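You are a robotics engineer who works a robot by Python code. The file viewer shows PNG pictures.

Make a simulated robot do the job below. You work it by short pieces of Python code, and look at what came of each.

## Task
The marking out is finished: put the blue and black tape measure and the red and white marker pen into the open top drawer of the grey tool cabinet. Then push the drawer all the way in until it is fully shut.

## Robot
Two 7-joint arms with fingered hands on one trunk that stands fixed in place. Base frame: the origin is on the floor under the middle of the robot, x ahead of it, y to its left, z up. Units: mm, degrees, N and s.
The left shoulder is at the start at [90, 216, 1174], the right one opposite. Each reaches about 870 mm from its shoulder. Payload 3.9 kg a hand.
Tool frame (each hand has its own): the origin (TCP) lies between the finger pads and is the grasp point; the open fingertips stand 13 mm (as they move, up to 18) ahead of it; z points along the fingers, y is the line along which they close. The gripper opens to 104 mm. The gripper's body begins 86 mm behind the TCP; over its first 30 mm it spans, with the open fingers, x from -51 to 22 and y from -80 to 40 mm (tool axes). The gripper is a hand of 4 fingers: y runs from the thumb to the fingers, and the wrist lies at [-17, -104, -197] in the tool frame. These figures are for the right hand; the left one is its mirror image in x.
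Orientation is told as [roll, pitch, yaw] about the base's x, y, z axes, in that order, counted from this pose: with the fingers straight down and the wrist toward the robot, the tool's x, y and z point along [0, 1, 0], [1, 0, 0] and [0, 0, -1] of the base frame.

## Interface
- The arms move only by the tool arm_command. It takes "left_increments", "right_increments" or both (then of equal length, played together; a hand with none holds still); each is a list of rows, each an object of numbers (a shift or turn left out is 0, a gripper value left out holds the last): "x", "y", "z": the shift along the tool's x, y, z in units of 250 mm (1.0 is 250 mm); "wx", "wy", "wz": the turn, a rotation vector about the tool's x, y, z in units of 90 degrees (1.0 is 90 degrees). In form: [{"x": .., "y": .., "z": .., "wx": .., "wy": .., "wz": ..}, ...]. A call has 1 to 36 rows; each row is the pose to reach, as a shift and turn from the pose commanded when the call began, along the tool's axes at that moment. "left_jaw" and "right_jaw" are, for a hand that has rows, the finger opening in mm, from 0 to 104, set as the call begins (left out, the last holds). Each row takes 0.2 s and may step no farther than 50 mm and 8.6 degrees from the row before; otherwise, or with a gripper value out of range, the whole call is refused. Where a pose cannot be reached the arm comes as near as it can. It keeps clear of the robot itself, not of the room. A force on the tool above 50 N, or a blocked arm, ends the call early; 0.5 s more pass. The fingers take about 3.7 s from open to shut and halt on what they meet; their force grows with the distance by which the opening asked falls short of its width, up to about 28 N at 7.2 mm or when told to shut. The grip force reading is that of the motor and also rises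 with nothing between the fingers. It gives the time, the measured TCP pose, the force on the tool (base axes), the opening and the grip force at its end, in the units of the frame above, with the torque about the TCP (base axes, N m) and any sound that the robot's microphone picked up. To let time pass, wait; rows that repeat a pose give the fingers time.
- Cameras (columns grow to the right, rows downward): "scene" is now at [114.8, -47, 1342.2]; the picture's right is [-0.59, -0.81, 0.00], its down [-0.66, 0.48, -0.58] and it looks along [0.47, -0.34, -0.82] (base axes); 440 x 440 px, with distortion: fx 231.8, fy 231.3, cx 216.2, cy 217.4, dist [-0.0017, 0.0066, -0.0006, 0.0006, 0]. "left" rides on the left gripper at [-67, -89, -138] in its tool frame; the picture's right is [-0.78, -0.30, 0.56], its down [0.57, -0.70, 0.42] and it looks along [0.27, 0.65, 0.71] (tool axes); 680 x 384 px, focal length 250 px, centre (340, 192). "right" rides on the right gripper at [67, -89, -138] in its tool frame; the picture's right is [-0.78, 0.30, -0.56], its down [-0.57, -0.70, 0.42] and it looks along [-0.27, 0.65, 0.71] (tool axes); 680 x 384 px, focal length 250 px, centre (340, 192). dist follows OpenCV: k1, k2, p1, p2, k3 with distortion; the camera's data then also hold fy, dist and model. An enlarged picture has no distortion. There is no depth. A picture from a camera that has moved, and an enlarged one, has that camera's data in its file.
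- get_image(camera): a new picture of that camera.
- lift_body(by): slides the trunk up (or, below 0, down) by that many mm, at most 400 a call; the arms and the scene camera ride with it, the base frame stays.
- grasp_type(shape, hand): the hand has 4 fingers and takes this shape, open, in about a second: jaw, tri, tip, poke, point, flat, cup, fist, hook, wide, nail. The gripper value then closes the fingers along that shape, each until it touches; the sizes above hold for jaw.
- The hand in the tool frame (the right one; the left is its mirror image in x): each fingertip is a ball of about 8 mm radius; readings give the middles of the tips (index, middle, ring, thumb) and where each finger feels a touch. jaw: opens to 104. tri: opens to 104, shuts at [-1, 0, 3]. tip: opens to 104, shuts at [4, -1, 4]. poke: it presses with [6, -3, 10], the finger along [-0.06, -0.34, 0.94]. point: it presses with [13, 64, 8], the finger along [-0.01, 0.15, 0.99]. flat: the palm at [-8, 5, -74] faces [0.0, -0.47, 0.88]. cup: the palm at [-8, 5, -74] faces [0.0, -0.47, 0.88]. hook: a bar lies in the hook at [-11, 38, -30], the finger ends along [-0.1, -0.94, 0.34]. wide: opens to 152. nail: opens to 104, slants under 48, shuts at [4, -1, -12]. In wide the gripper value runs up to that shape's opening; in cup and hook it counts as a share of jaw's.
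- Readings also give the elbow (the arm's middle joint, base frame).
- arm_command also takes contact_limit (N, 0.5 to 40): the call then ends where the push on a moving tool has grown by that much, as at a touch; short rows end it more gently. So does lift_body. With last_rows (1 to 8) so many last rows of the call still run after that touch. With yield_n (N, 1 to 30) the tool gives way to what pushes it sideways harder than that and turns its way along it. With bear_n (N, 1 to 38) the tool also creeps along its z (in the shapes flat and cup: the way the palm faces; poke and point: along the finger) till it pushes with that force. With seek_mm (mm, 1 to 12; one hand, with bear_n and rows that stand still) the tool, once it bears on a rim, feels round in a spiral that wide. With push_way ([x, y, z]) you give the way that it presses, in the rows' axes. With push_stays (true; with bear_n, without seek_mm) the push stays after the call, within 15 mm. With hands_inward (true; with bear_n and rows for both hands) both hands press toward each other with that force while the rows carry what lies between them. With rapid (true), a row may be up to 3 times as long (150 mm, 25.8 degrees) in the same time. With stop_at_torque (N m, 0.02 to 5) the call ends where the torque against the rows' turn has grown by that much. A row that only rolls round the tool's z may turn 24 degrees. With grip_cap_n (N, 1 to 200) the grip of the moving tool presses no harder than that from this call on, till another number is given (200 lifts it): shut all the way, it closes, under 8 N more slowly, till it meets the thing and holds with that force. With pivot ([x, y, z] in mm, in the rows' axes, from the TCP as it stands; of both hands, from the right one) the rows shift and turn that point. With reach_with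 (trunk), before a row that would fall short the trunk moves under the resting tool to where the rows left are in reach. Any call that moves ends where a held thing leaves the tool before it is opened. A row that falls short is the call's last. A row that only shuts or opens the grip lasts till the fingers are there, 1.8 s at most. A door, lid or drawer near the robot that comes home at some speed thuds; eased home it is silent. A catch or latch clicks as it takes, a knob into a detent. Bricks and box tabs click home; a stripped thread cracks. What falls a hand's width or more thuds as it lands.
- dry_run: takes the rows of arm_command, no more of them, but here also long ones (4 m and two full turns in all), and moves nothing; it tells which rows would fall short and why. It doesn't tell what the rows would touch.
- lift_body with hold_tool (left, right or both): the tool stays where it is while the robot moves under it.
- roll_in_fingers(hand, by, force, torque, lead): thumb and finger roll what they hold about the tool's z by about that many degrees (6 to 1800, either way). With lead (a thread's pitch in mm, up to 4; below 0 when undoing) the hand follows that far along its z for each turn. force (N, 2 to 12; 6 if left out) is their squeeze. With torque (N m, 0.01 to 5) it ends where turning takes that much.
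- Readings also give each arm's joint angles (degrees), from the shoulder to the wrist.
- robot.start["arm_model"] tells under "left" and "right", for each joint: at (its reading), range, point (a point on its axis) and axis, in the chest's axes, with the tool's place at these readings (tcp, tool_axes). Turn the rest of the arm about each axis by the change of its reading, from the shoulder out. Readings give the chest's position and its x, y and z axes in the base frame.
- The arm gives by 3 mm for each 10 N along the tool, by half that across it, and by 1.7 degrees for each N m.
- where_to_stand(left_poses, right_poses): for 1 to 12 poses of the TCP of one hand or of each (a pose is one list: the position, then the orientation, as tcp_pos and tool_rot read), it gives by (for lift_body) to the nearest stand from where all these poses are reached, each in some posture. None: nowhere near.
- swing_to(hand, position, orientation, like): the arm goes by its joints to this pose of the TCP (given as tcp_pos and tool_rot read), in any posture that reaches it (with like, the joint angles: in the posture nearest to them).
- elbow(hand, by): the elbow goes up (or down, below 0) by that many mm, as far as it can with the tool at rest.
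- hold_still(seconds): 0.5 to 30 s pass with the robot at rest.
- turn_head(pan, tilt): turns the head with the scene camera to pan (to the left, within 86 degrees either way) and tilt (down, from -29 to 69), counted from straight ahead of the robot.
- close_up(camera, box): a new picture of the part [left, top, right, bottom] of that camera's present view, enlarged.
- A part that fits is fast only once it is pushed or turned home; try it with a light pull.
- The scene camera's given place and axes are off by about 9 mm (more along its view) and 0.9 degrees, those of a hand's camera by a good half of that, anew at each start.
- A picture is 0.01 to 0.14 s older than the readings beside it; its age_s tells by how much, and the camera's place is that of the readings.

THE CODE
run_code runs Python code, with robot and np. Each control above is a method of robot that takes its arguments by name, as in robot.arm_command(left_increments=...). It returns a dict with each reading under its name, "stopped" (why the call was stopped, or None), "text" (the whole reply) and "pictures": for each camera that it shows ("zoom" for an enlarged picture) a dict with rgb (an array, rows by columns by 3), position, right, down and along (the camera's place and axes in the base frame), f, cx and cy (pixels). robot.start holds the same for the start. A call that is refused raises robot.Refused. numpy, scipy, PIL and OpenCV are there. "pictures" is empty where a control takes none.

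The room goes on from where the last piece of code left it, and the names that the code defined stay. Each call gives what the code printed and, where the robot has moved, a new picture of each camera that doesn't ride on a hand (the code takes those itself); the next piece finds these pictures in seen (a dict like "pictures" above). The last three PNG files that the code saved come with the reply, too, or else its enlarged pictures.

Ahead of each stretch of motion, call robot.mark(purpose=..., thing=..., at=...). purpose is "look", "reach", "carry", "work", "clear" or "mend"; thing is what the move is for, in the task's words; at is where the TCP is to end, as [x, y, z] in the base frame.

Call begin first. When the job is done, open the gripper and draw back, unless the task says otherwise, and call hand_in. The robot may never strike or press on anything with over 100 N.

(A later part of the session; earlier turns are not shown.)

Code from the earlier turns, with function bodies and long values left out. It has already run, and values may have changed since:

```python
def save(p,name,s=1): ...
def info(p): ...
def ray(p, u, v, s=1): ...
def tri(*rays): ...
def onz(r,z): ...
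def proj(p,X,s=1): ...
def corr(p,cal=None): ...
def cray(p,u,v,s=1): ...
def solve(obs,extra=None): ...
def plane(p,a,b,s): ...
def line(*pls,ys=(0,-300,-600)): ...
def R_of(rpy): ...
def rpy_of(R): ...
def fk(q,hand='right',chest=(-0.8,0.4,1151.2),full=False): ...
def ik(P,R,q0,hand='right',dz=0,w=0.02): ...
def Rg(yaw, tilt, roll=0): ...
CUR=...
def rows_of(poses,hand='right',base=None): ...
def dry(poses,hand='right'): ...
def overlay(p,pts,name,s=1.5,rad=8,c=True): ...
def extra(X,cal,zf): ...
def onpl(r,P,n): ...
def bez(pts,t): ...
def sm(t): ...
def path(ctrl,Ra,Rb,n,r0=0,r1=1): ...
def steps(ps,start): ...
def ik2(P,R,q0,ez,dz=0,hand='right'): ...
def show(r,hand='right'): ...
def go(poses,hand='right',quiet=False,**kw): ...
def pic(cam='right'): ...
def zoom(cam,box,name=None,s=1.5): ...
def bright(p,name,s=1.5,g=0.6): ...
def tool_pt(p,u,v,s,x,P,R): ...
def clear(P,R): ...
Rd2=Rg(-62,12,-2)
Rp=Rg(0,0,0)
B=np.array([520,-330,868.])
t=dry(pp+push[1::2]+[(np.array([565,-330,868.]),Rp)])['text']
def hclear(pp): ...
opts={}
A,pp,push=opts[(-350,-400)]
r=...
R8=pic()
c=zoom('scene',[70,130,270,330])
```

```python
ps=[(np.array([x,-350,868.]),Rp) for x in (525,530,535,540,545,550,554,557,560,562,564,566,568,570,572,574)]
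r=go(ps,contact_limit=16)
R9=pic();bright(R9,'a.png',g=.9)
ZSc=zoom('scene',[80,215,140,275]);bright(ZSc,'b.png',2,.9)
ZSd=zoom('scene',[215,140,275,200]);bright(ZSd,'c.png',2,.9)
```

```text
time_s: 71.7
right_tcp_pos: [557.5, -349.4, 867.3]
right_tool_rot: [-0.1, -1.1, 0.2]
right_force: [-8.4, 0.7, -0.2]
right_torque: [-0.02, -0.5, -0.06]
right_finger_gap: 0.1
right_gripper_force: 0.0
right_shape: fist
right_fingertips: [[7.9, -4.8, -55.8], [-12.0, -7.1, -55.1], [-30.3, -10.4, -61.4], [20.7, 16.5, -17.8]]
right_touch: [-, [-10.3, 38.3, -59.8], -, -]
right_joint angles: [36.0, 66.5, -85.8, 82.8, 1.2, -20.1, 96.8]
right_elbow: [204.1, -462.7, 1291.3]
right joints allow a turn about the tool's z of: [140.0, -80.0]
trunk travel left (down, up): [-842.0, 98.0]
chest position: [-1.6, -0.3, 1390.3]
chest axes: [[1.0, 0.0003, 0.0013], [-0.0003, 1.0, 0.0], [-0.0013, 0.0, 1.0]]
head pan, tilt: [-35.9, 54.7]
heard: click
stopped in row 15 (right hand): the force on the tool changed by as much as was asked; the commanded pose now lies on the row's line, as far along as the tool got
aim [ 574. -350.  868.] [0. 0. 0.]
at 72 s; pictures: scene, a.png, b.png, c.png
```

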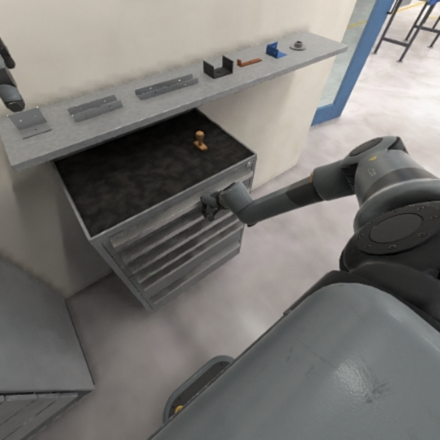

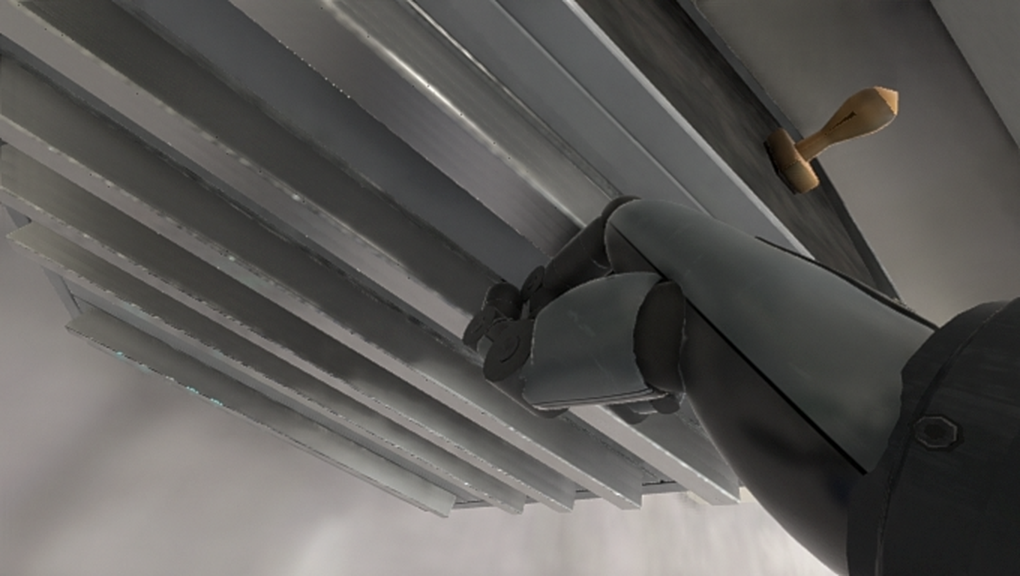

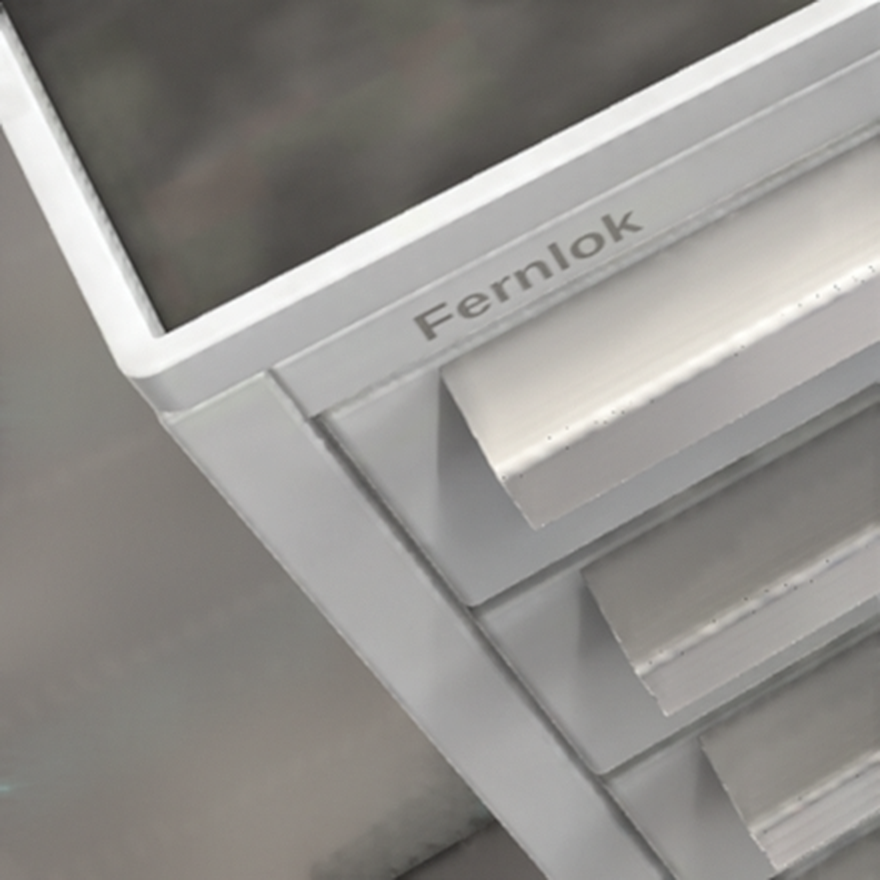

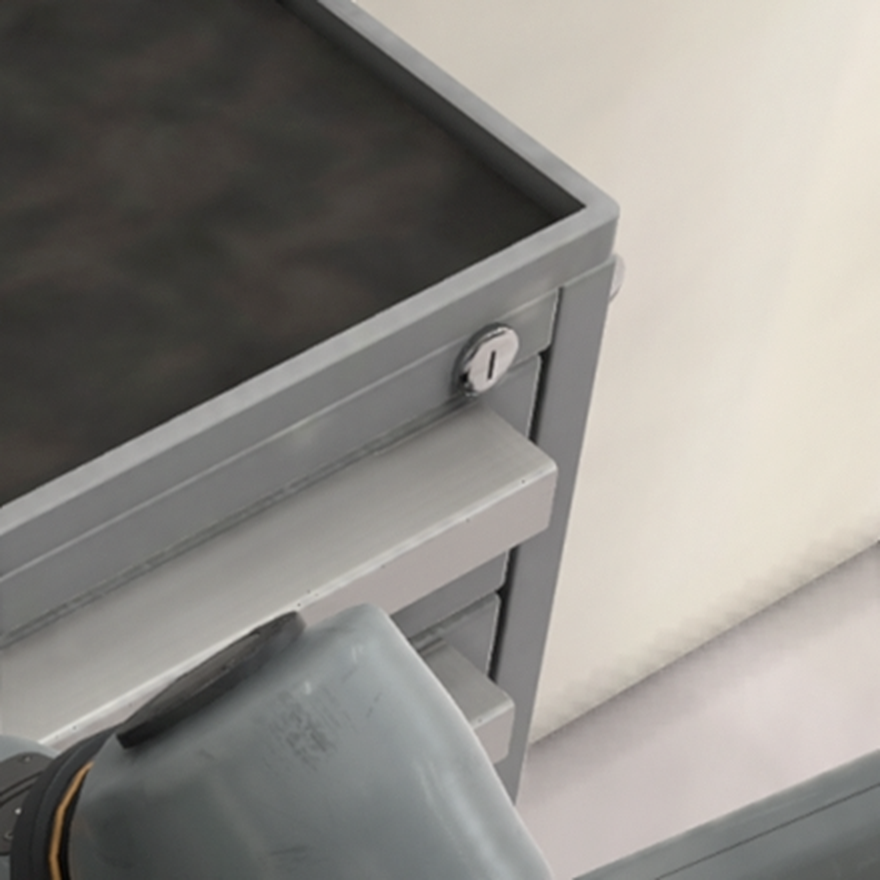

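```python
E=np.array([410,-370,900.])
pe=path([CUR['right'][0],[480,-352,870],E],CUR['right'][1],Rp,8)
t=dry(pe)['text'];assert t.startswith('every'),t
robot.mark(purpose='clear',thing='top drawer',at=E.tolist())
r=go(pe,quiet=True);print(r['stopped'],r['right_tcp_pos'],r['right_force'],r.get('heard'))
r=robot.grasp_type(shape='jaw',hand='right');show(r)
b=zoom('scene',[80,215,140,275]);bright(b,'b.png',2,.9)
c=zoom('scene',[40,90,280,330]);bright(c,'c.png',2,.9)
```

```text
None [413.1, -371.9, 903.4] [0.5, -0.5, 0.3] None
time_s: 74.7
right_tcp_pos: [413.3, -371.8, 903.2]
right_tool_rot: [0.2, 1.2, 0.0]
right_force: [-0.4, -0.6, -0.2]
right_torque: [-0.01, 0.02, -0.03]
right_finger_gap: 91.3
right_gripper_force: 0.0
right_shape: jaw
right_fingertips: [[12.6, 53.5, 4.7], [-11.0, 51.7, 5.5], [-34.4, 50.2, 1.6], [2.5, -53.2, 3.8]]
right_joint angles: [16.1, 88.2, -76.7, 108.3, -18.4, -23.2, 111.2]
right_elbow: [116.4, -509.2, 1359.7]
trunk travel left (down, up): [-842.0, 98.0]
chest position: [0.2, -0.6, 1388.3]
chest axes: [[1.0, 0.0, -0.0002], [0.0, 1.0, 0.0002], [0.0002, -0.0002, 1.0]]
head pan, tilt: [-35.9, 54.7]
at 75 s; pictures: scene, b.png, c.png
```

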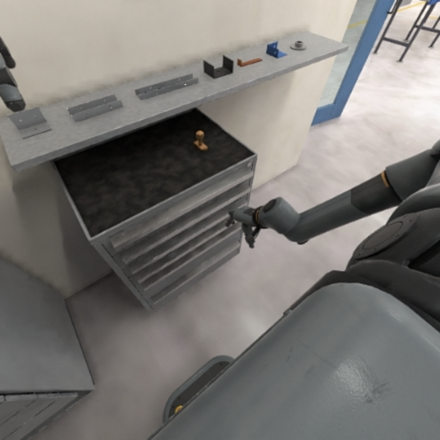

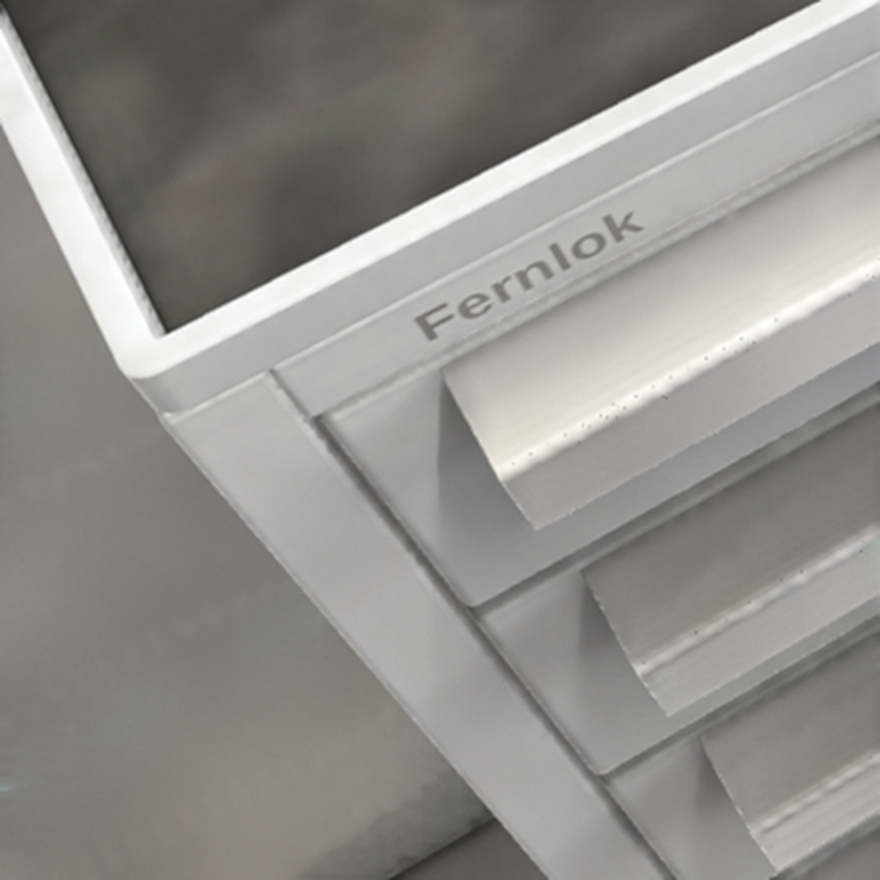

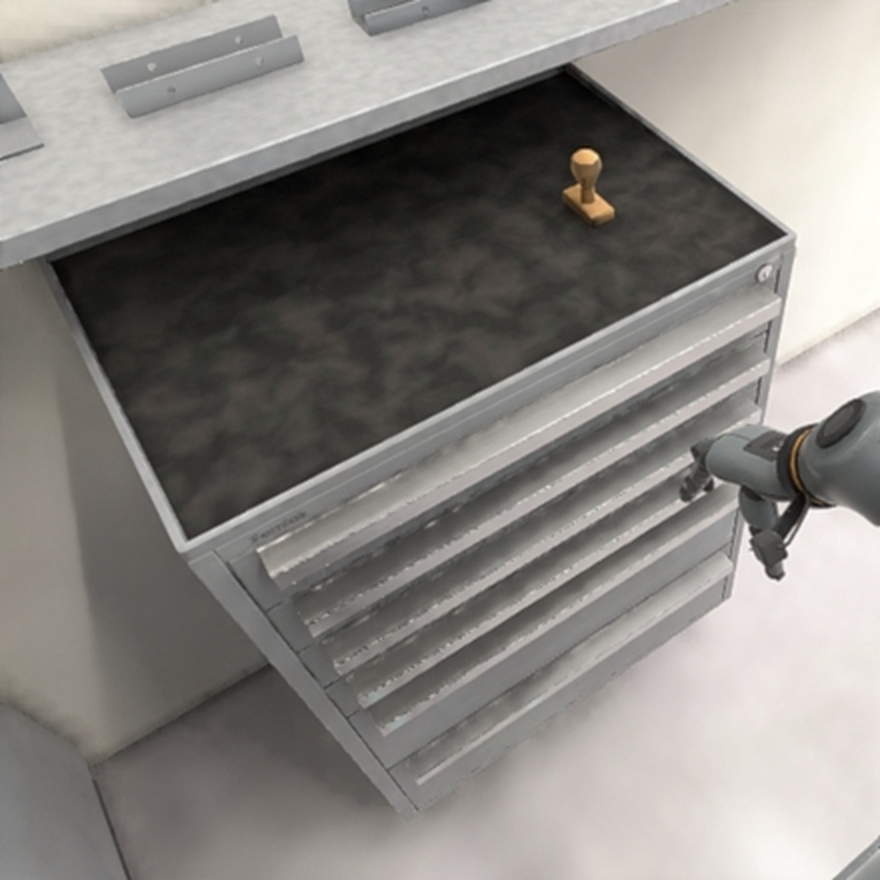

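Request:
hand_in()

```text
Handed in.
```

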